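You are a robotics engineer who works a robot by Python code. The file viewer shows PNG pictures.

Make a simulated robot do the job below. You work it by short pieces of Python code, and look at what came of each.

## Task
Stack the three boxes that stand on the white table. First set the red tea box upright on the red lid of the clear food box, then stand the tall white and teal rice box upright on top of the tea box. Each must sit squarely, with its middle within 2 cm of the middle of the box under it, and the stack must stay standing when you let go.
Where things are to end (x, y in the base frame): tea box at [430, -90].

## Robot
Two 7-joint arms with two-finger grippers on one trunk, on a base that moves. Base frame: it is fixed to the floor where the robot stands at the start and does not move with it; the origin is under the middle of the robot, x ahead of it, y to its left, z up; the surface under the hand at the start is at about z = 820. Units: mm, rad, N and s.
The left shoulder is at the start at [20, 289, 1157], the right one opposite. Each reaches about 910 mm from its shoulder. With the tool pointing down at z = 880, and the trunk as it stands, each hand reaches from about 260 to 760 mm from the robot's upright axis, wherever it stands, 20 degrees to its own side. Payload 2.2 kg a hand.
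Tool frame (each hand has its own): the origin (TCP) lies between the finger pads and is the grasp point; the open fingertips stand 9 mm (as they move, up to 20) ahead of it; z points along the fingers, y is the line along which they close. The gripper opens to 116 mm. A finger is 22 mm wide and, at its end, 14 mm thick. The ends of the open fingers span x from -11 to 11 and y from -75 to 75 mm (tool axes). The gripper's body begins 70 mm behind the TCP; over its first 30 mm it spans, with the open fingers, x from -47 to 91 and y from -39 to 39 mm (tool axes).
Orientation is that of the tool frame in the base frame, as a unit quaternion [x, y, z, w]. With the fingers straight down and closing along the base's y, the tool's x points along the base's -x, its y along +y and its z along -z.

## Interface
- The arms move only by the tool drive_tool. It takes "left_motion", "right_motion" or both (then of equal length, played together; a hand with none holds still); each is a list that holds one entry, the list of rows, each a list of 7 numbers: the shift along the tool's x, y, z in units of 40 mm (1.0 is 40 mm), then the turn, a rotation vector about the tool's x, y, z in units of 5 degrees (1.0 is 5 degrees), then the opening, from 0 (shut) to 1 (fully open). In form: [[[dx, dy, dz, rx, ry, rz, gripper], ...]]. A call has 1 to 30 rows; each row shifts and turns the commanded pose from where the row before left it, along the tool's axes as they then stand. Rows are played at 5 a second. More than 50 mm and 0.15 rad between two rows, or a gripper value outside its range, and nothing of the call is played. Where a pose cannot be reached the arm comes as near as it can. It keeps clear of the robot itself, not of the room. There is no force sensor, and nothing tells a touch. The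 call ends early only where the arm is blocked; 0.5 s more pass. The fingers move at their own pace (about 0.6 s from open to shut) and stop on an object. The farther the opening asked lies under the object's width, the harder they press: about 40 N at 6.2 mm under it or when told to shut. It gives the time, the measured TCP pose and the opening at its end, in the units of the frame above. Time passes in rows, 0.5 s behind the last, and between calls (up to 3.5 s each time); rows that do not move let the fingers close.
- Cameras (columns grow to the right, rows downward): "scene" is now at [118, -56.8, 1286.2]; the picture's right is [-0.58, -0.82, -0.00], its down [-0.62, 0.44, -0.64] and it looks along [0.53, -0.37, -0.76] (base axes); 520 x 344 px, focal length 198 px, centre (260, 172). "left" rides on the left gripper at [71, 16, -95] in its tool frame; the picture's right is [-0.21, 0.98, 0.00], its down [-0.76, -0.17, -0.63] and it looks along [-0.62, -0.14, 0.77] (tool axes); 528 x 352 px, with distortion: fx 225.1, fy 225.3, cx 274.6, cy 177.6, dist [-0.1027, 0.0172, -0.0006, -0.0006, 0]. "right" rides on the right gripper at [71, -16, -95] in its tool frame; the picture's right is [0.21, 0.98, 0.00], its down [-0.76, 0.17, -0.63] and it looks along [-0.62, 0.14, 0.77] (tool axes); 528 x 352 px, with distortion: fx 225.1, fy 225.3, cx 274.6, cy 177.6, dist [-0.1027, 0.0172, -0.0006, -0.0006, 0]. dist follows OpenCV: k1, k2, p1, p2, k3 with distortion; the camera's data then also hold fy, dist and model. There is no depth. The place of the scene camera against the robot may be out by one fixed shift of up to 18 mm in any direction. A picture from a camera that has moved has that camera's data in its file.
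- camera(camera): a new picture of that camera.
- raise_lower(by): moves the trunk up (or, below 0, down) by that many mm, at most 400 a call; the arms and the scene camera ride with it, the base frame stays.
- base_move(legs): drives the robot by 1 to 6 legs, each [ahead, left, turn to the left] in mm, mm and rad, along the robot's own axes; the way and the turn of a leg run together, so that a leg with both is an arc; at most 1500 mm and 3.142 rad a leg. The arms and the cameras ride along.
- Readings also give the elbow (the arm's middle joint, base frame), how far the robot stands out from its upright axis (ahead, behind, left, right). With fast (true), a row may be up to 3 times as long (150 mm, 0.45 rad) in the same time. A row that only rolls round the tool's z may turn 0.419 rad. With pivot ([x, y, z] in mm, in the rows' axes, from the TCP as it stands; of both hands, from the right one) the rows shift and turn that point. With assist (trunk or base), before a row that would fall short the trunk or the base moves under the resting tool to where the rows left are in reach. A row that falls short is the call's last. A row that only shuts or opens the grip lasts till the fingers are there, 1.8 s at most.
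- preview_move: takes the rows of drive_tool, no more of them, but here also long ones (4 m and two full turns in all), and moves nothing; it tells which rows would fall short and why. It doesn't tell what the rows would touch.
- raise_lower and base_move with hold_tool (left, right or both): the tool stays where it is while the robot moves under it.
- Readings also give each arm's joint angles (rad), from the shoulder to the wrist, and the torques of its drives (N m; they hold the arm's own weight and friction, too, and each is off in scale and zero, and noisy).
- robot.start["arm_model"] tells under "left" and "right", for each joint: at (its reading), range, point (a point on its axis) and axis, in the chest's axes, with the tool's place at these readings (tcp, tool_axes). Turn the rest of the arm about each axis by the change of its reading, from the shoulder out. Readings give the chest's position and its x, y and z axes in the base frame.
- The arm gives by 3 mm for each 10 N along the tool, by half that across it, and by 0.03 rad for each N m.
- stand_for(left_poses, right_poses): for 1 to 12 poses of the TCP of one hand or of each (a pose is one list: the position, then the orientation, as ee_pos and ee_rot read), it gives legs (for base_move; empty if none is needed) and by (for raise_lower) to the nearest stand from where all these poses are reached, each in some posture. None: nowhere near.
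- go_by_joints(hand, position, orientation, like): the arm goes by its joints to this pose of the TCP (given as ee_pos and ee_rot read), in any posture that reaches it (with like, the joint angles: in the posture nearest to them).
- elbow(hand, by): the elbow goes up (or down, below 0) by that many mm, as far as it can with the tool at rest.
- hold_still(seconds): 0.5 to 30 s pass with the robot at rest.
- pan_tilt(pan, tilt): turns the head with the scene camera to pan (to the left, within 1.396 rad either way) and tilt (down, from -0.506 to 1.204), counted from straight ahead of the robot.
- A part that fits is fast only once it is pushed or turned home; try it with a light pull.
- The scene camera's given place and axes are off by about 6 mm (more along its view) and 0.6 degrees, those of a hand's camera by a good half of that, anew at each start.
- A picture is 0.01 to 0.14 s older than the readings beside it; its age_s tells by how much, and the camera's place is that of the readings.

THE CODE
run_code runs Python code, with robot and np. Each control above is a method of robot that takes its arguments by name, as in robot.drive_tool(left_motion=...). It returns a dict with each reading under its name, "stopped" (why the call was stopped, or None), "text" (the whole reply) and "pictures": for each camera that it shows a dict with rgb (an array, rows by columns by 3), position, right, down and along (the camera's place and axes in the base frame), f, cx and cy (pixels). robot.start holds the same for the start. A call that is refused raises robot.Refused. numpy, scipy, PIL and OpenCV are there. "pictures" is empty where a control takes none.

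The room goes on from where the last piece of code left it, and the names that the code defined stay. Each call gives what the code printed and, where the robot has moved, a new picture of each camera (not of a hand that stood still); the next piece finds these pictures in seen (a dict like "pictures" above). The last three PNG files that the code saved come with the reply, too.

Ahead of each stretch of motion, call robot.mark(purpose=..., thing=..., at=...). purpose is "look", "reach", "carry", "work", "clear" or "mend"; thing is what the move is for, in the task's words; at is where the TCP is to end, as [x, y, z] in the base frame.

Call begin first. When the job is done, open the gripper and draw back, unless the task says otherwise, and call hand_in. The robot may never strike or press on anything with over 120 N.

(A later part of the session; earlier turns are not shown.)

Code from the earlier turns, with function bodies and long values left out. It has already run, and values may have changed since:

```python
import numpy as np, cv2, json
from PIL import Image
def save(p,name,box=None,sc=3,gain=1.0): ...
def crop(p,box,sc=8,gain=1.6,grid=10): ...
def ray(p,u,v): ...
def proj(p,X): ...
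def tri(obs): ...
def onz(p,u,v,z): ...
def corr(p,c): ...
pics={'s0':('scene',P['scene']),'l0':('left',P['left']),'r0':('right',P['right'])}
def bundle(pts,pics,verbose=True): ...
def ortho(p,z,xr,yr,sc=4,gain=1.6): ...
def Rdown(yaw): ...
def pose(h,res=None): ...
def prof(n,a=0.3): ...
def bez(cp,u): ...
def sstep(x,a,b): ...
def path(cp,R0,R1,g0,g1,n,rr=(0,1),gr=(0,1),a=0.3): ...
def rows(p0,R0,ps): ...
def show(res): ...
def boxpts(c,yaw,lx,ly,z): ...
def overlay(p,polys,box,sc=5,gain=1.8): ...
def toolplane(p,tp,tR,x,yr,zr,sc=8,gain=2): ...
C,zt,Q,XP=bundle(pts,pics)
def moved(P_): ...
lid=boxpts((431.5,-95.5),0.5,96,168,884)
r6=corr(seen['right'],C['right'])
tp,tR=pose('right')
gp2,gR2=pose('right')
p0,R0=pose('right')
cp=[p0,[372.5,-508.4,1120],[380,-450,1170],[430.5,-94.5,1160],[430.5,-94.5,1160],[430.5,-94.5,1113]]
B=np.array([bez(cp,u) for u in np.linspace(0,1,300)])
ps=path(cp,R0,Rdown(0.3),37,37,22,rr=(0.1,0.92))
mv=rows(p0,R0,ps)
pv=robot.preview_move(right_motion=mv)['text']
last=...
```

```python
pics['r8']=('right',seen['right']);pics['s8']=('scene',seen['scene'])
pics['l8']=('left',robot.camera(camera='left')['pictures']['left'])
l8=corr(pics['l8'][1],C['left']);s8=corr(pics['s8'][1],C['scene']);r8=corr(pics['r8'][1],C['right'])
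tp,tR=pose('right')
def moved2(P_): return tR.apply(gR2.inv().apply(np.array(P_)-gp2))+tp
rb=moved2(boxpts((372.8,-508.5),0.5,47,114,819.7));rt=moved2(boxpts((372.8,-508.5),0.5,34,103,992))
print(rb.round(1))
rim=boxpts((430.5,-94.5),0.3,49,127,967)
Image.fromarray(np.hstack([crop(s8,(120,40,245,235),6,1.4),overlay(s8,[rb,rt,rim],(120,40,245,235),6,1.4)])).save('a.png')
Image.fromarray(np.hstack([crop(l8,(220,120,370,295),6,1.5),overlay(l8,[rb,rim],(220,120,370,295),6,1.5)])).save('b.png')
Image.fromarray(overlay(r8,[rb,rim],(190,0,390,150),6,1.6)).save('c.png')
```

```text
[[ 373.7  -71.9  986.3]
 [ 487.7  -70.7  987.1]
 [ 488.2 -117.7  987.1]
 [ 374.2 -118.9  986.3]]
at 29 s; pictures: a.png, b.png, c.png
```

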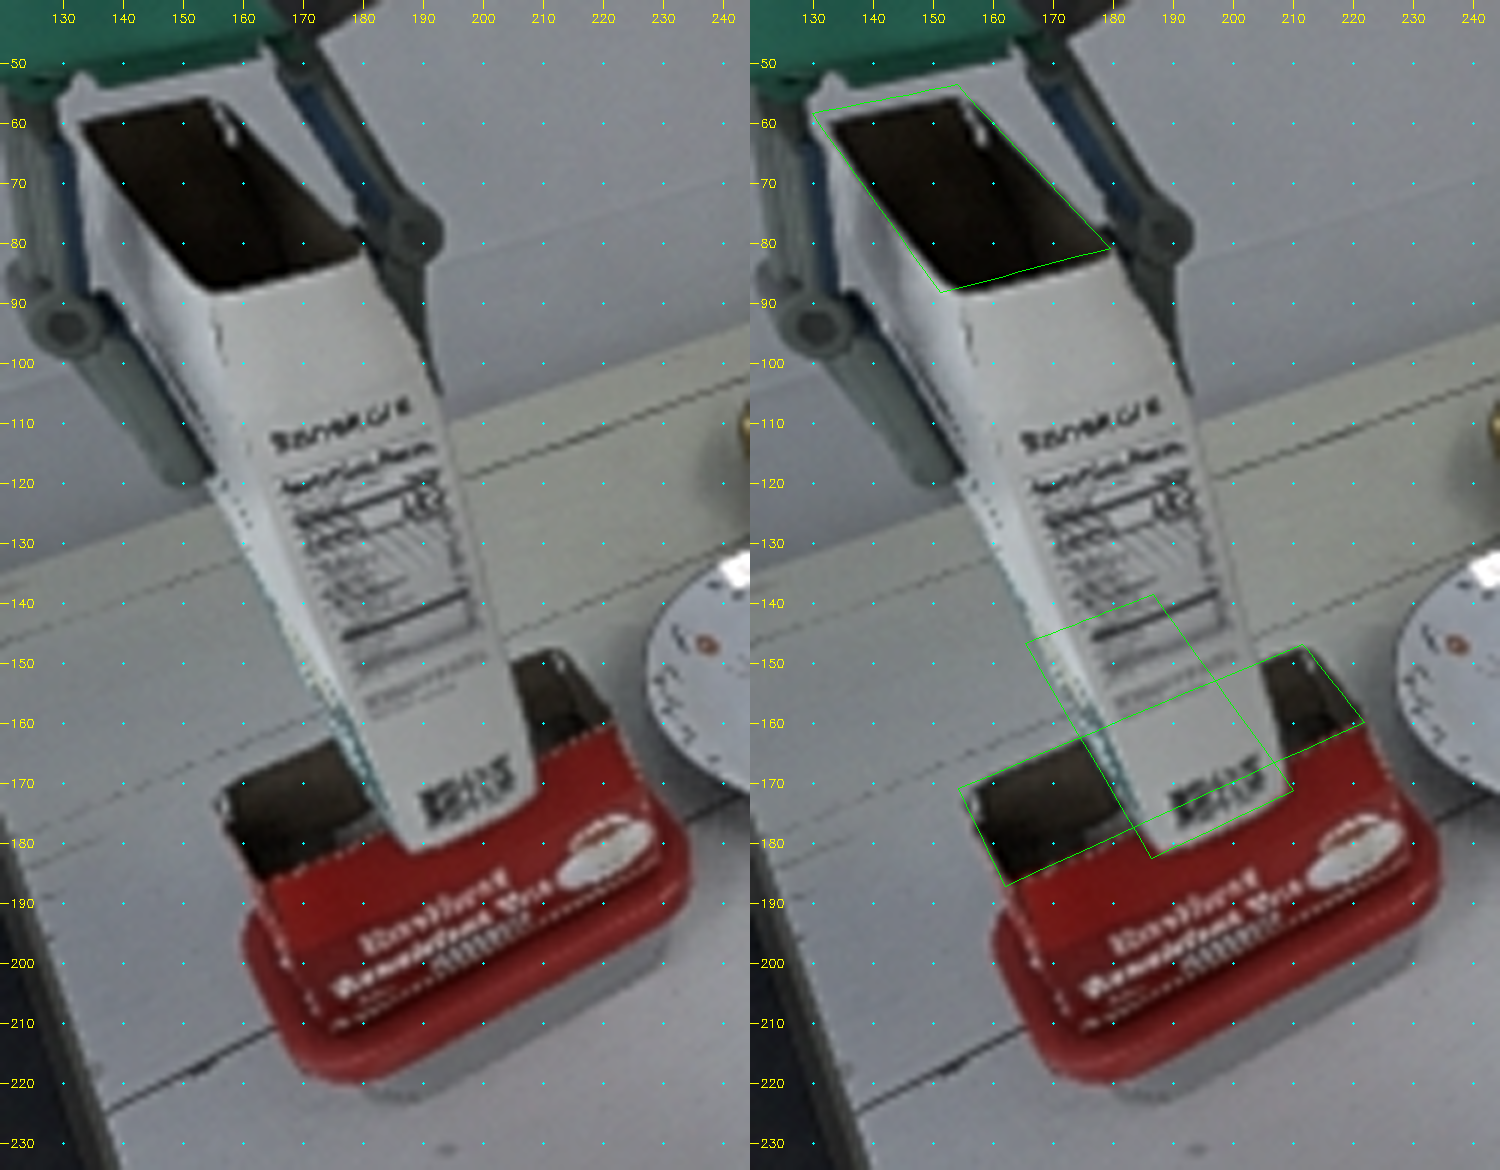

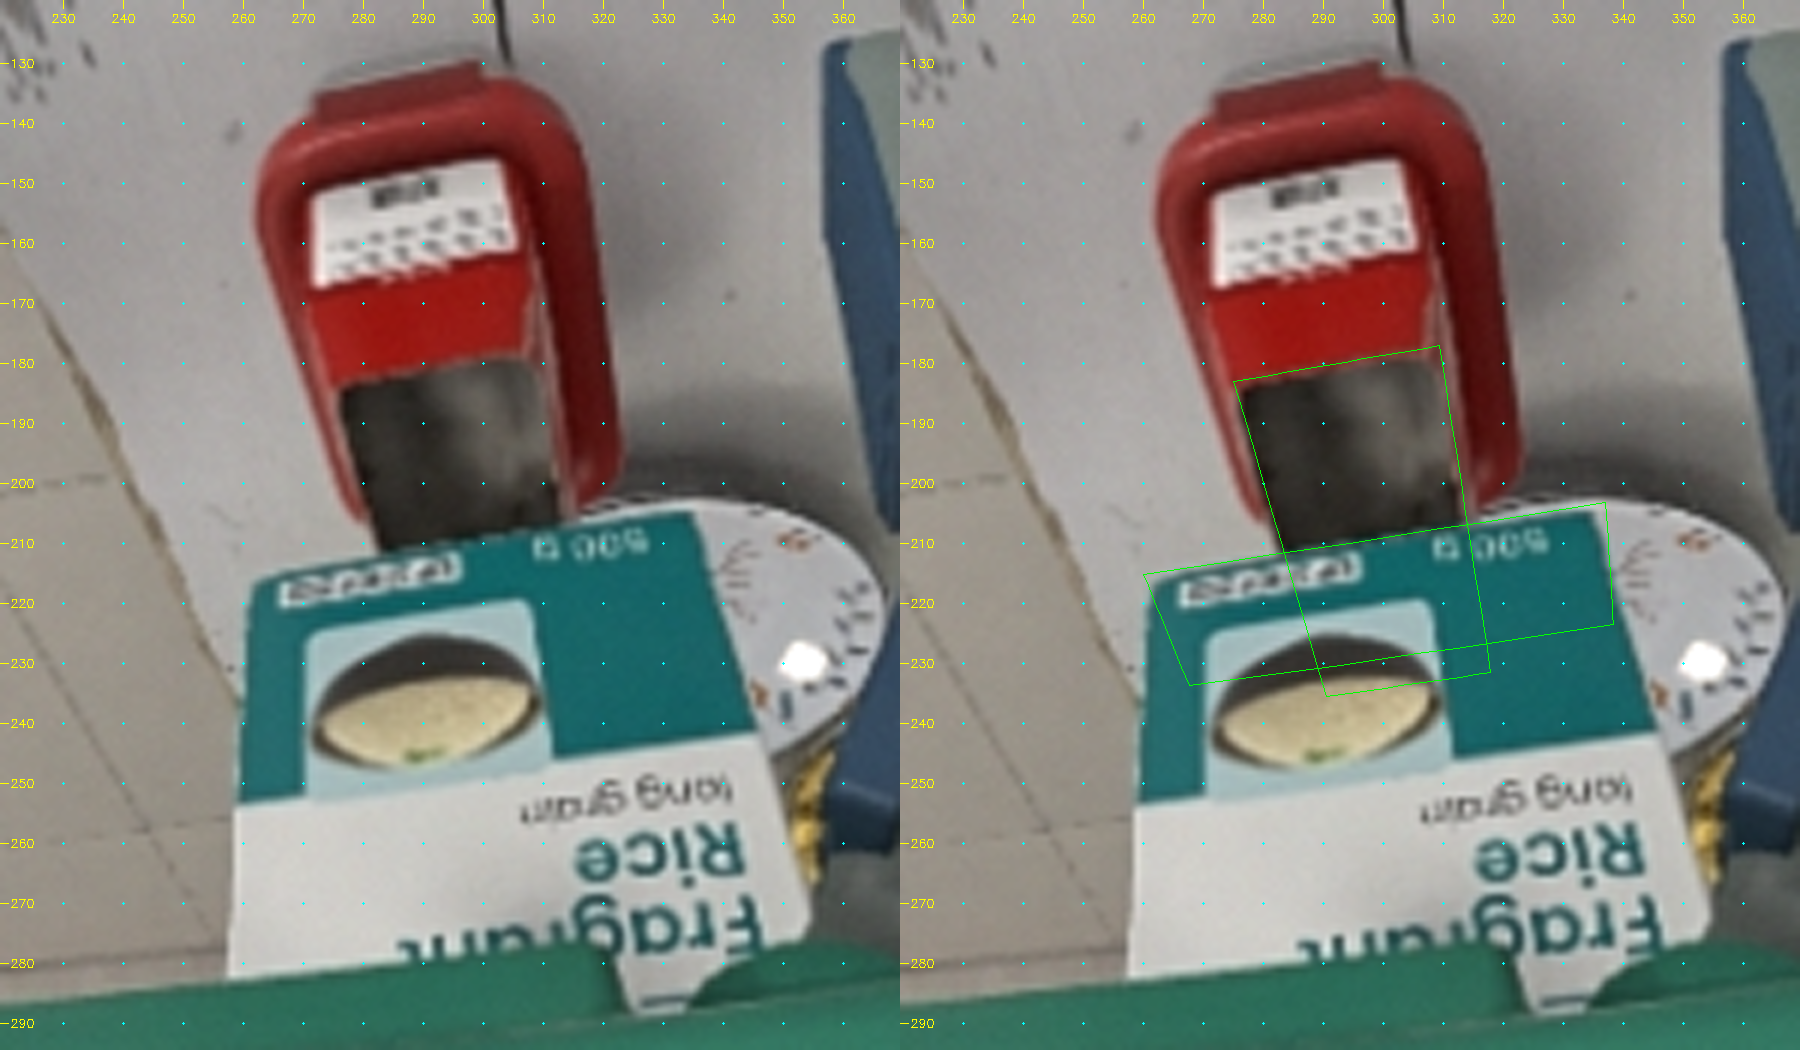

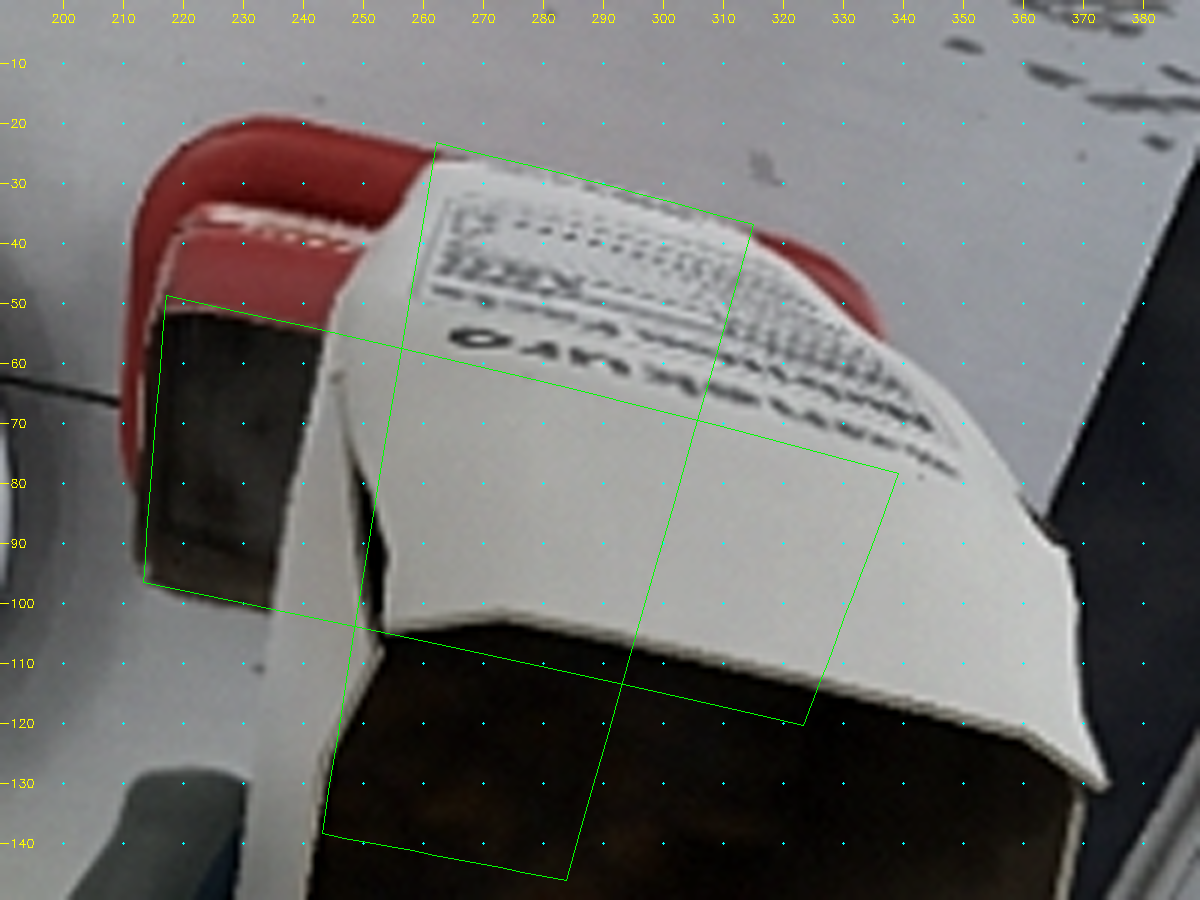

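```python
robot.mark(purpose='carry',thing='white and teal rice box',at=[430.1,-94.7,1094])
p0,R0=pose('right')
ps=path([p0,[430.1,-94.7,1093.5]],R0,R0,37,37,6,a=0.5)
last=robot.drive_tool(right_motion=rows(p0,R0,ps));cmdR=ps[-1];show(last)
pics['l9']=('left',robot.camera(camera='left')['pictures']['left'])
l9=corr(pics['l9'][1],C['left'])
tp,tR=pose('right')
rb=moved2(boxpts((372.8,-508.5),0.5,47,114,819.7));print(rb.round(1))
Image.fromarray(np.hstack([crop(l9,(220,120,370,295),6,1.5),overlay(l9,[rb,rim],(220,120,370,295),6,1.5)])).save('b.png')
```

```text
stopped None t 31.0
left [ 430.4  102.1 1113.8] yaw/tilts [-8.968e+01 -8.000e-02 -2.400e-01] w 90.8 q [2.482, 0.304, 0.932, 1.831, -0.749, -1.194, -0.492] tq [17.12, 0.73, 5.17, -5.9, -0.04, 0.04, -0.05] elbow [252.0, 371.5, 1425.3]
right [ 430.3  -95.2 1094.7] yaw/tilts [ 0.57  0.34 -0.12] w 45.6 q [2.498, 0.246, 0.866, 1.84, -0.705, -1.119, 1.031] tq [14.74, 3.12, 5.35, -5.51, 0.08, 0.38, 0.14] elbow [251.4, -356.7, 1430.2]
[3.0, -0.4, 1156.1] [-2.2, -1.3, -0.003]
[[ 373.1  -72.7  965.2]
 [ 487.1  -71.5  965.3]
 [ 487.6 -118.5  965.4]
 [ 373.6 -119.7  965.3]]
at 31 s; pictures: scene, right, b.png
```

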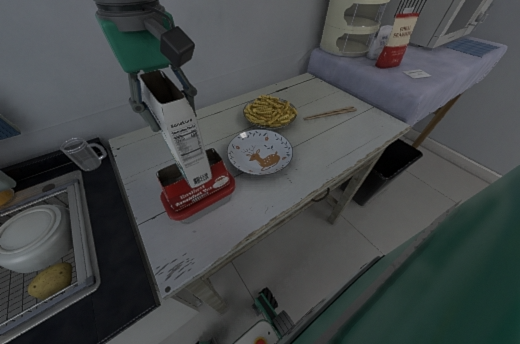

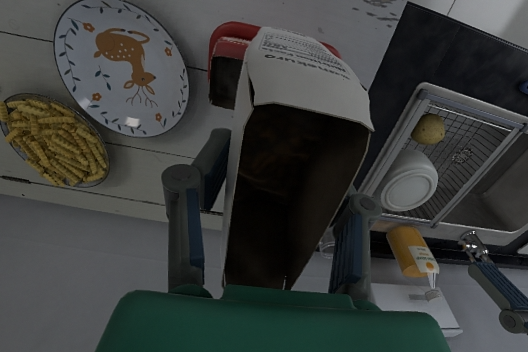

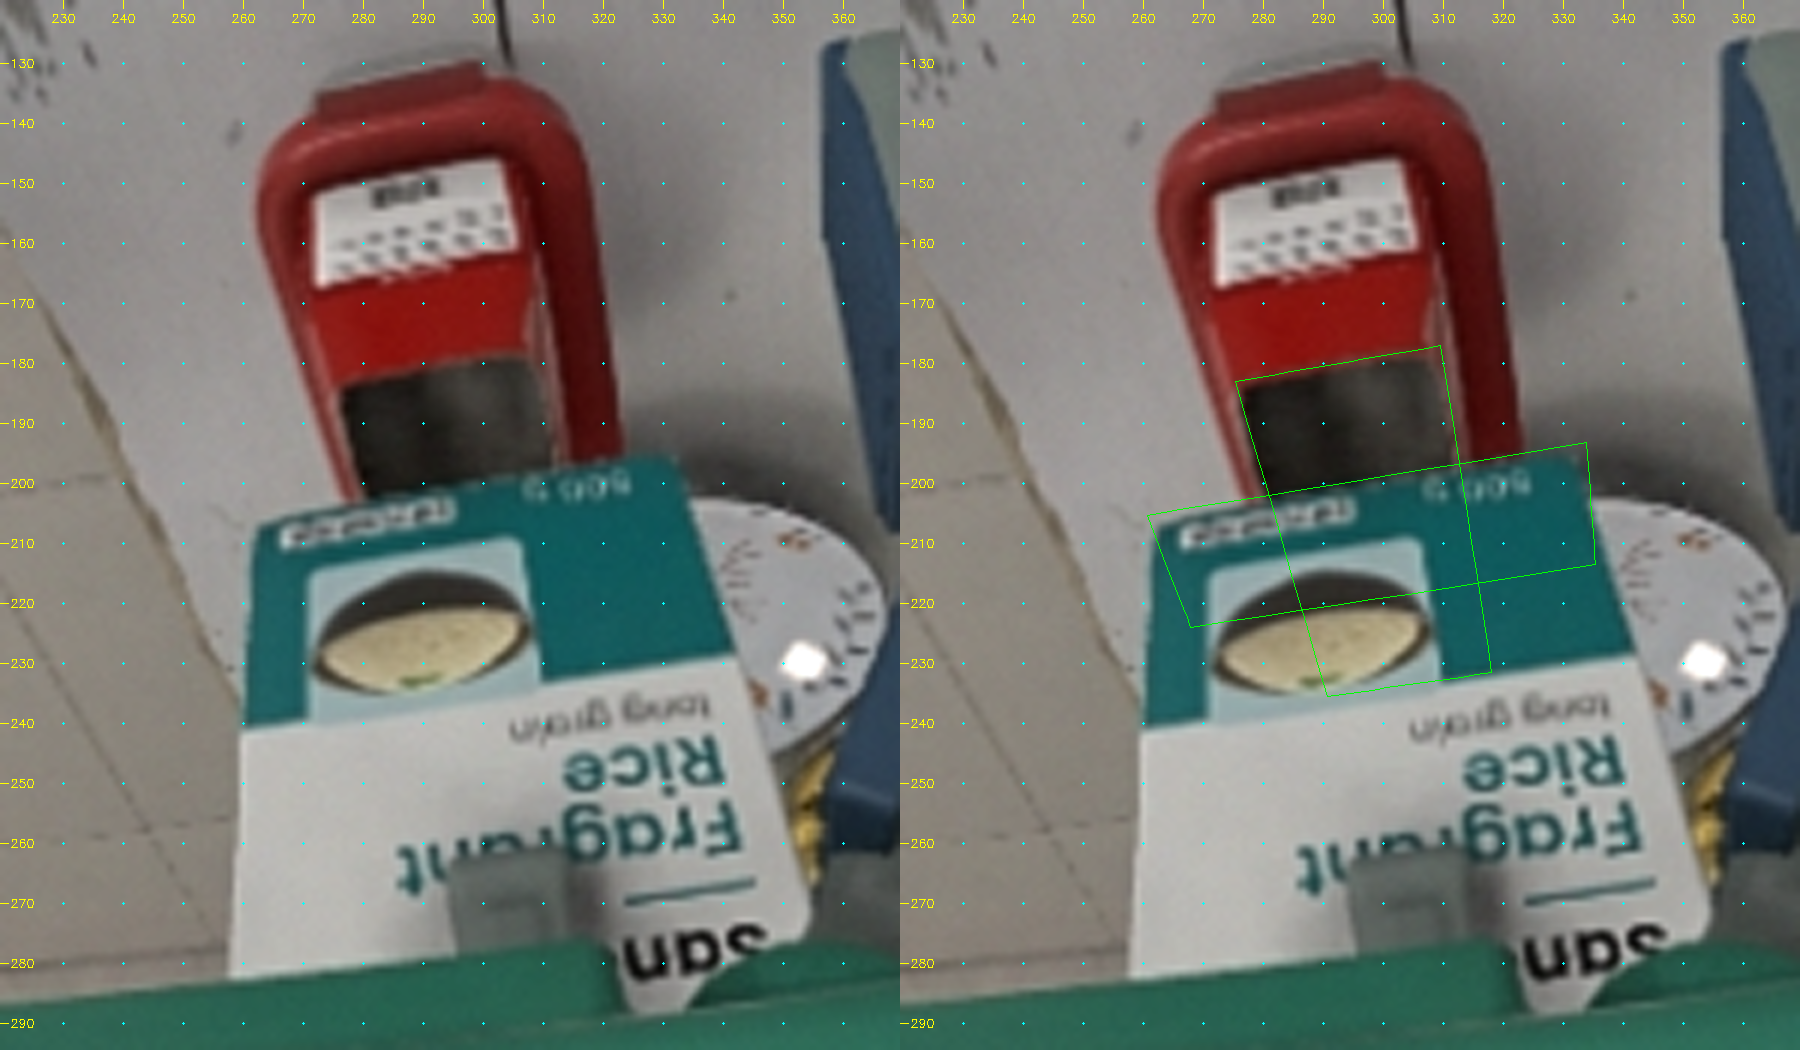

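```python
robot.mark(purpose='clear',thing='white and teal rice box',at=[410,-250,1215])
p0,R0=pose('right')
last=robot.drive_tool(right_motion=rows(p0,R0,[(p0,R0,54),(p0,R0,88)]));show(last)
pics['l10']=('left',robot.camera(camera='left')['pictures']['left'])
l10=corr(pics['l10'][1],C['left'])
Image.fromarray(np.hstack([crop(l9,(220,120,370,295),6,1.5),crop(l10,(220,120,370,295),6,1.5)])).save('b.png')
```

```text
stopped None t 32.4
left [ 430.5  102.1 1113.8] yaw/tilts [-8.968e+01 -8.000e-02 -2.400e-01] w 90.8 q [2.482, 0.304, 0.932, 1.831, -0.749, -1.194, -0.492] tq [17.63, 2.24, 5.2, -5.86, -0.1, 0.03, 0.03] elbow [252.0, 371.5, 1425.3]
right [ 428.7  -95.7 1091.7] yaw/tilts [0.57 0.   0.57] w 86.4 q [2.498, 0.251, 0.86, 1.854, -0.712, -1.1, 1.037] tq [15.34, 3.5, 5.73, -6.3, 0.14, 0.02, 0.09] elbow [252.0, -356.2, 1431.8]
[3.1, -0.3, 1156.1] [-2.2, -1.3, -0.003]
at 32 s; pictures: scene, right, b.png
```

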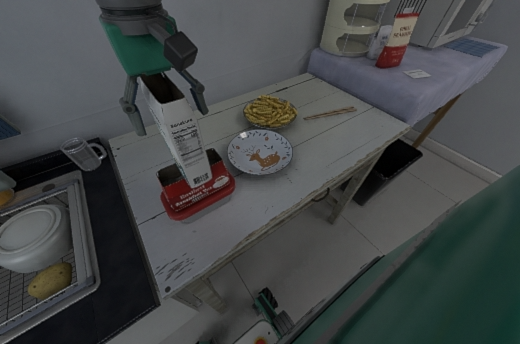

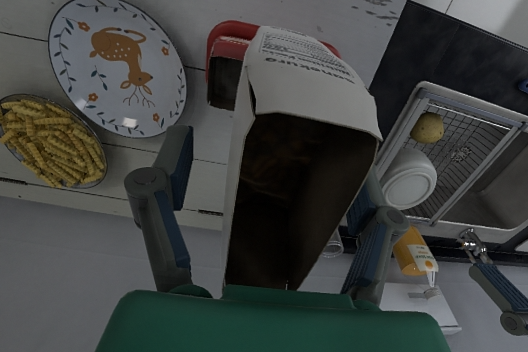

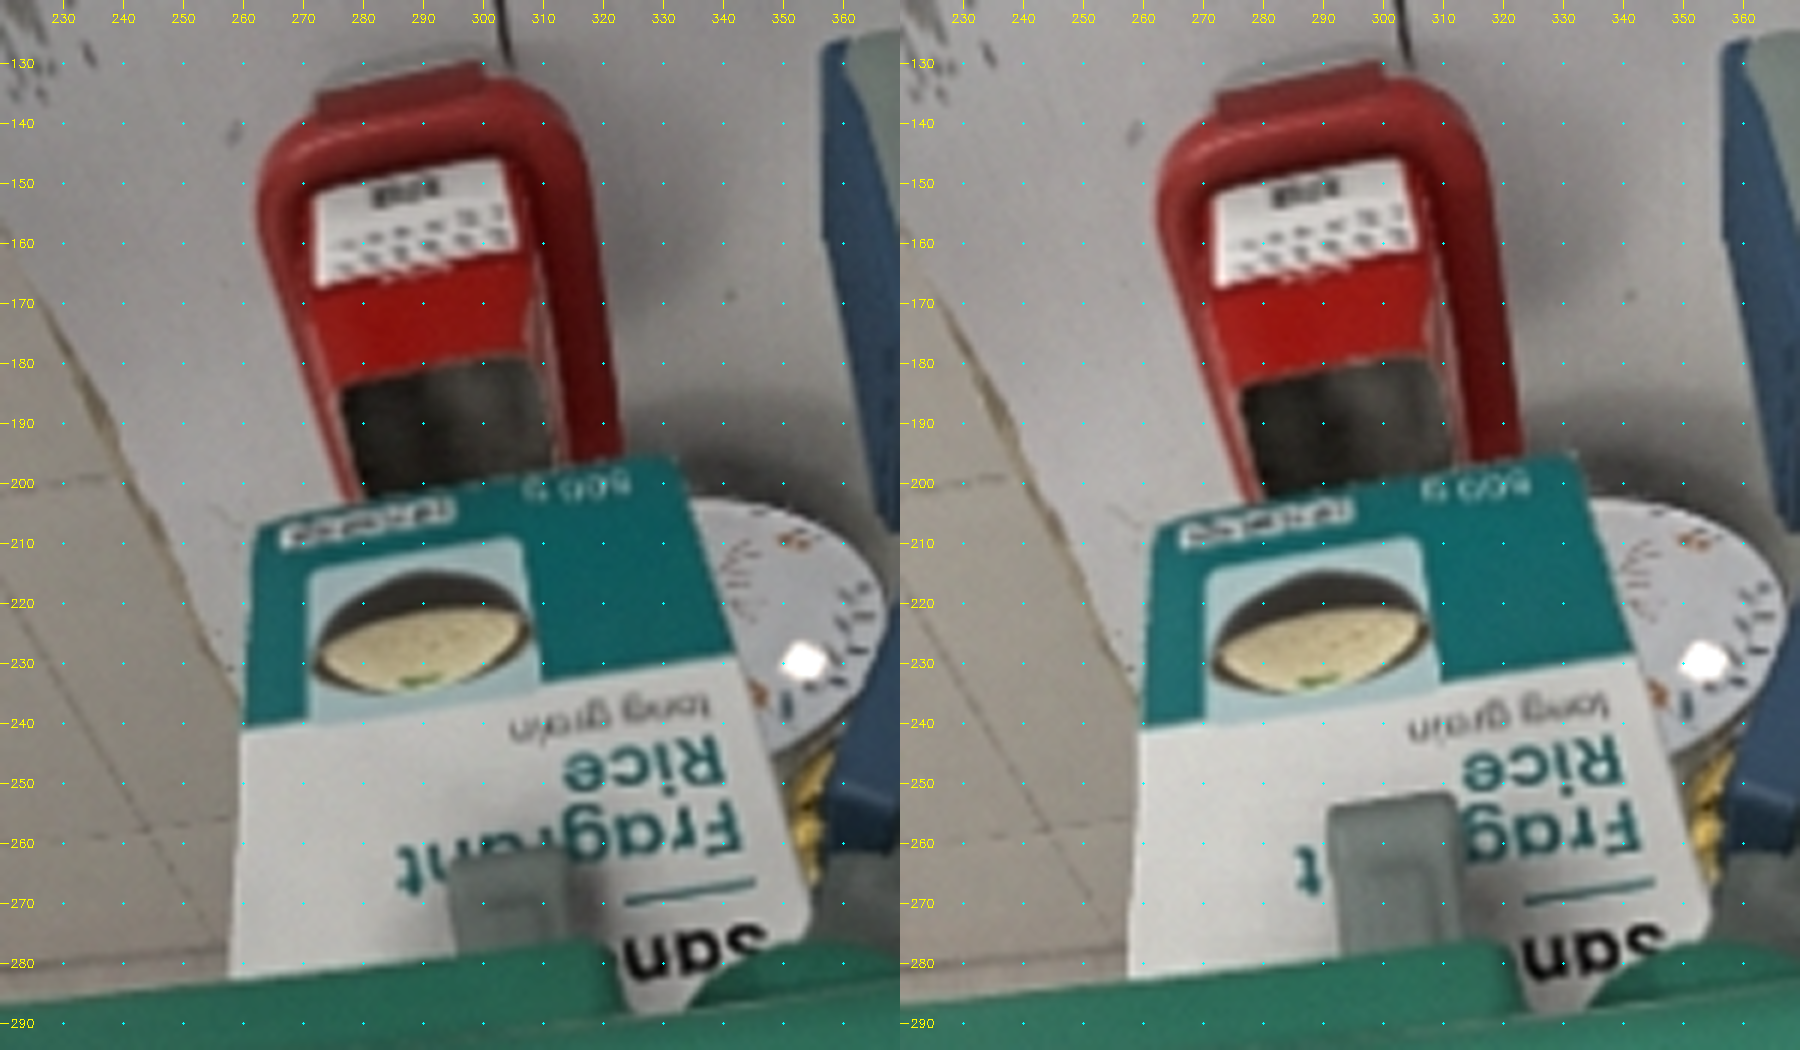

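```python
robot.mark(purpose='clear',thing='white and teal rice box',at=[410,-250,1225])
p0,R0=pose('right')
cp=[p0,[428.7,-95.7,1200],[428.7,-95.7,1235],[428.7,-95.7,1235],[410,-250,1225]]
B=np.array([bez(cp,u) for u in np.linspace(0,1,300)])
print('side shift when tips are 15 mm over the top',B[B[:,2]<1166][-1],'tips over top when finger is above the box',B[B[:,1]<-108][:,2].min()-13-1138)
ps=path(cp,R0,R0,88,116,11,gr=(0,0.5))
mv=rows(p0,R0,ps)
pv=robot.preview_move(right_motion=mv)['text'];print(pv)
if 'every row is in reach' in pv:
    last=robot.drive_tool(right_motion=mv);show(last)
```

```text
side shift when tips are 15 mm over the top [ 428.66074665  -96.02389263 1165.74966847] tips over top when finger is above the box 68.67034559848867
every row is in reach
stopped None t 35.8
left [ 430.1  100.3 1114. ] yaw/tilts [-89.68  -0.    -0.16] w 90.8 q [2.48, 0.304, 0.93, 1.831, -0.75, -1.194, -0.494] tq [17.51, 1.21, 5.07, -5.56, -0.09, 0.02, 0.02] elbow [255.3, 375.8, 1425.0]
right [ 411.4 -249.4 1225.9] yaw/tilts [0.57 0.12 0.46] w 114.4 q [2.731, 0.627, 0.843, 1.824, -0.712, -1.51, 0.813] tq [12.04, -4.7, 6.33, -6.67, 0.12, 0.05, 0.11] elbow [161.2, -484.1, 1429.2]
[4.8, -0.8, 1156.2] [-2.2, -1.3, -0.003]
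at 36 s; pictures: scene, right
```

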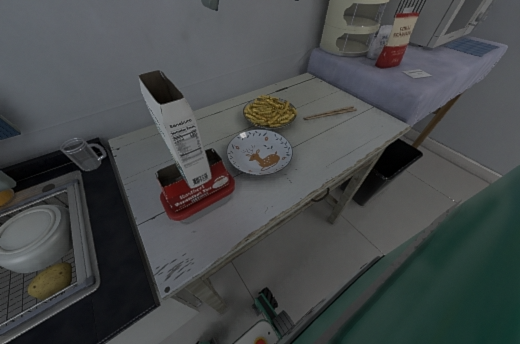

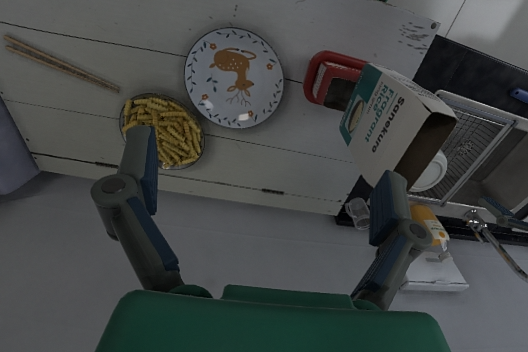

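```python
sF=corr(seen['scene'],C['scene']);rF=corr(seen['right'],C['right']);lF=corr(robot.camera(camera='left')['pictures']['left'],C['left'])
polys=[boxpts((430.4,-95.5),0.6,113,46,966),boxpts((430.4,-95.5),0.6,103,34,1138),rim,lid]
Image.fromarray(overlay(sF,polys,(120,55,300,235),6,1.4)).save('a.png')
Image.fromarray(overlay(rF,polys,(290,35,470,210),6,1.6)).save('b.png')
Image.fromarray(overlay(lF,polys,(220,120,370,295),6,1.5)).save('c.png')
```

```text
at 36 s; pictures: a.png, b.png, c.png
```

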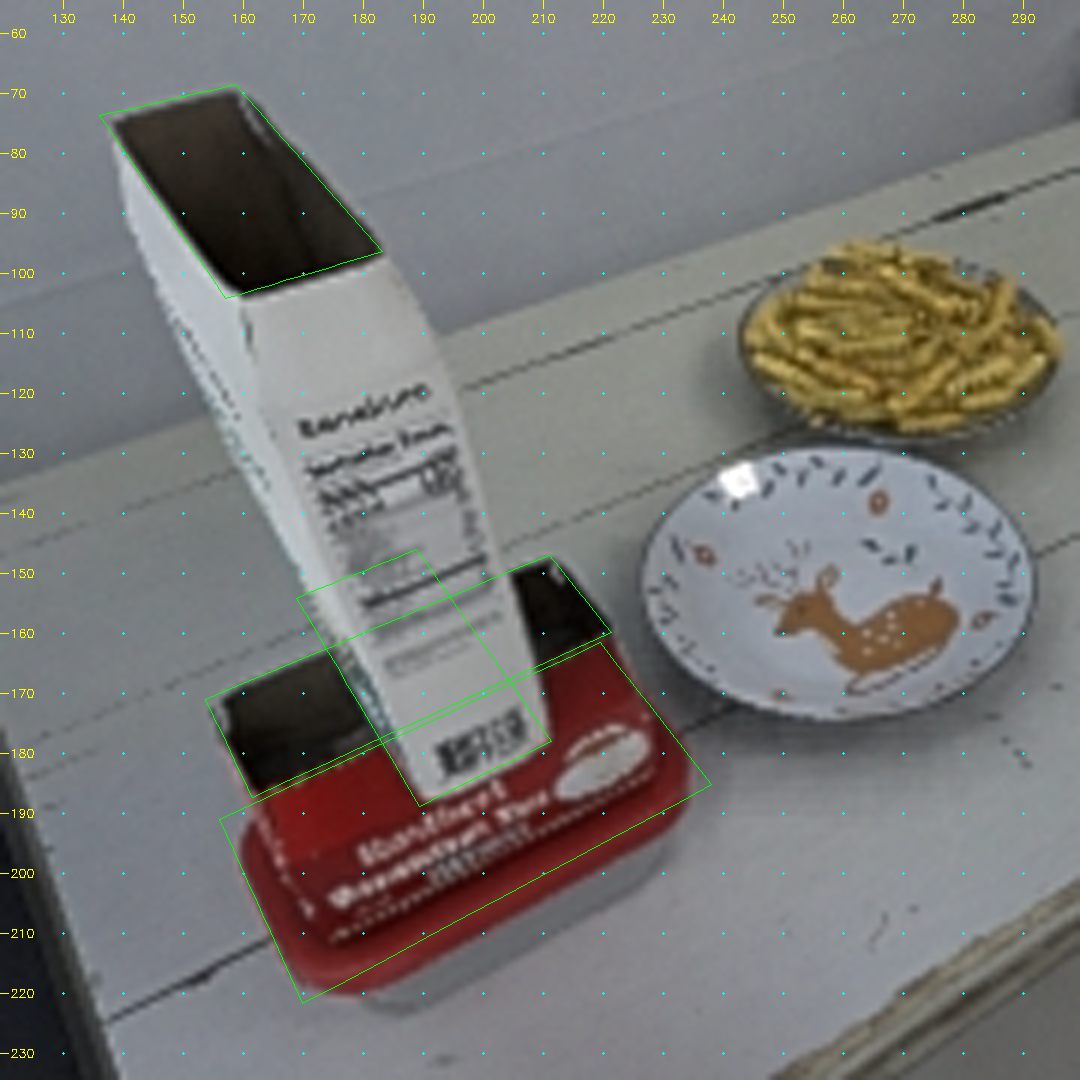

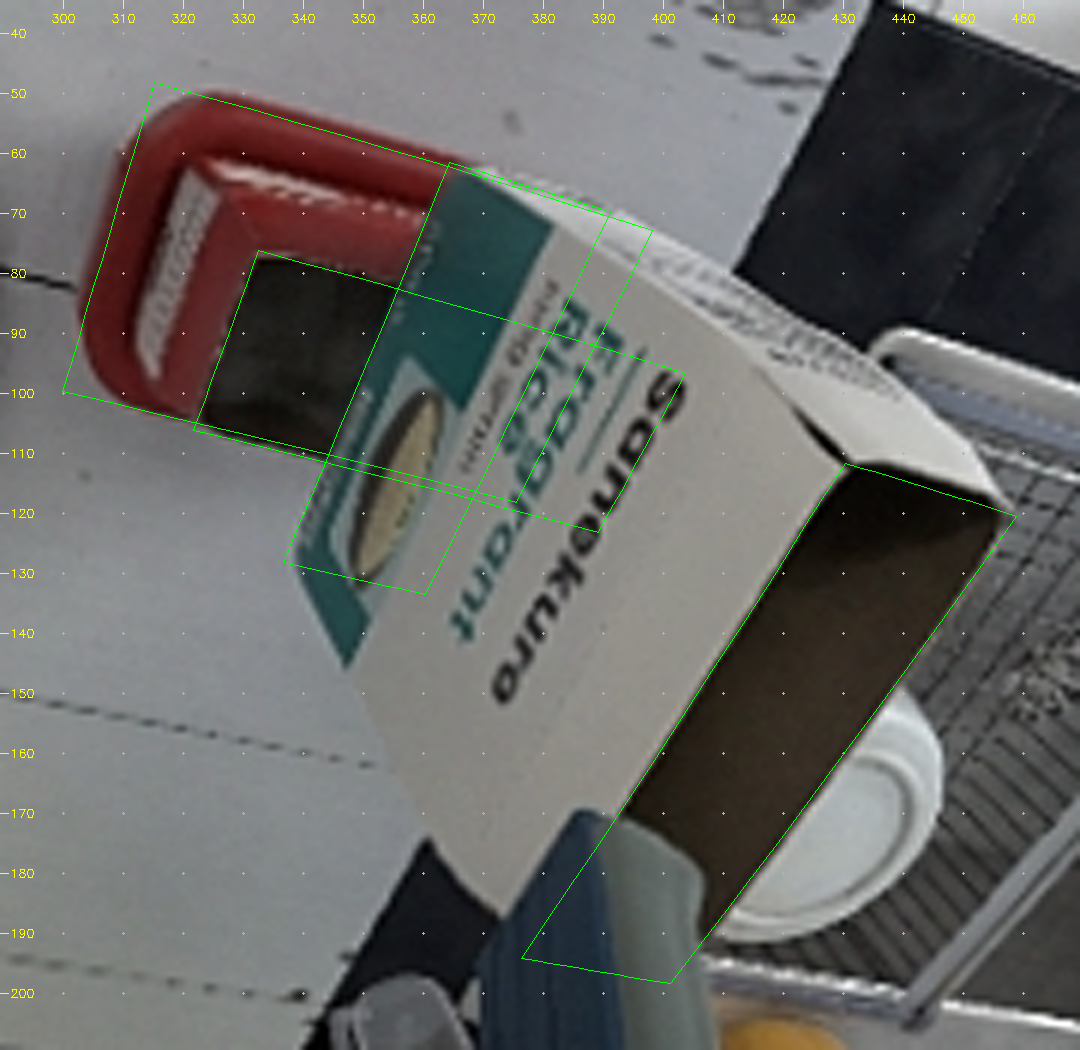

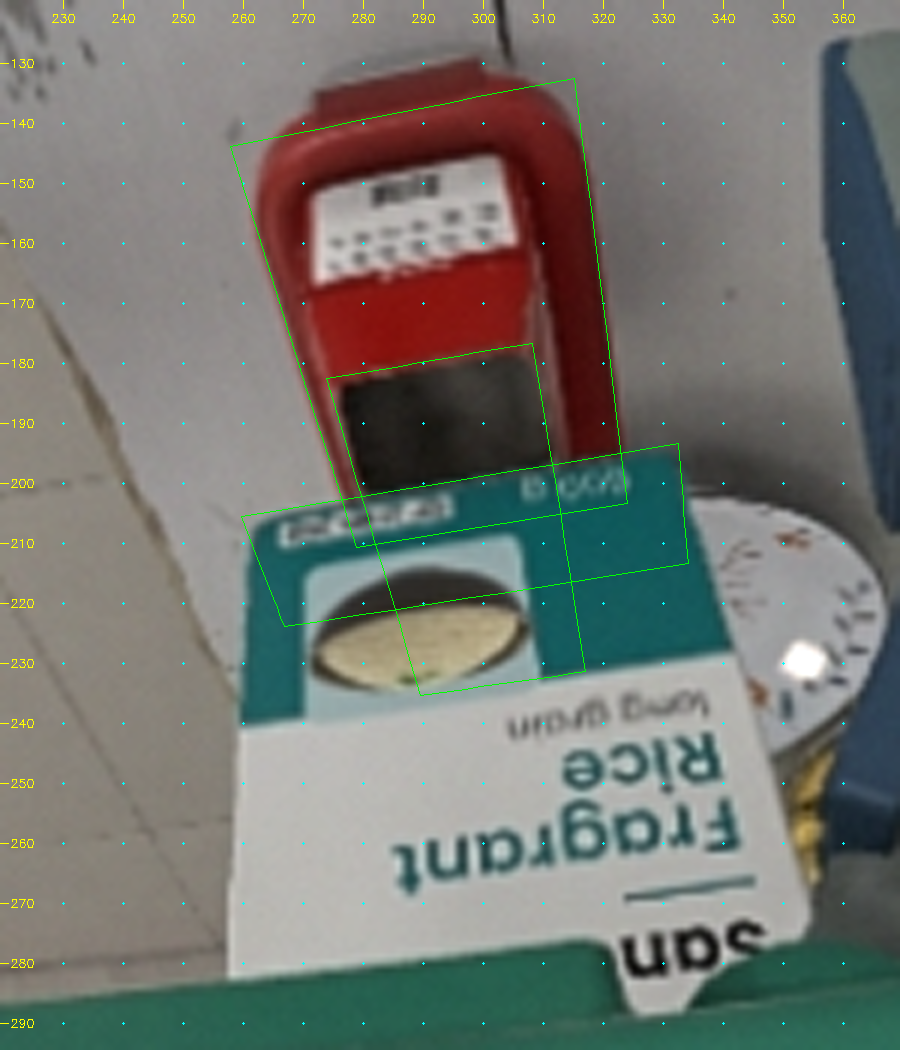

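Request:
hand_in()

```text
Handed in.
```

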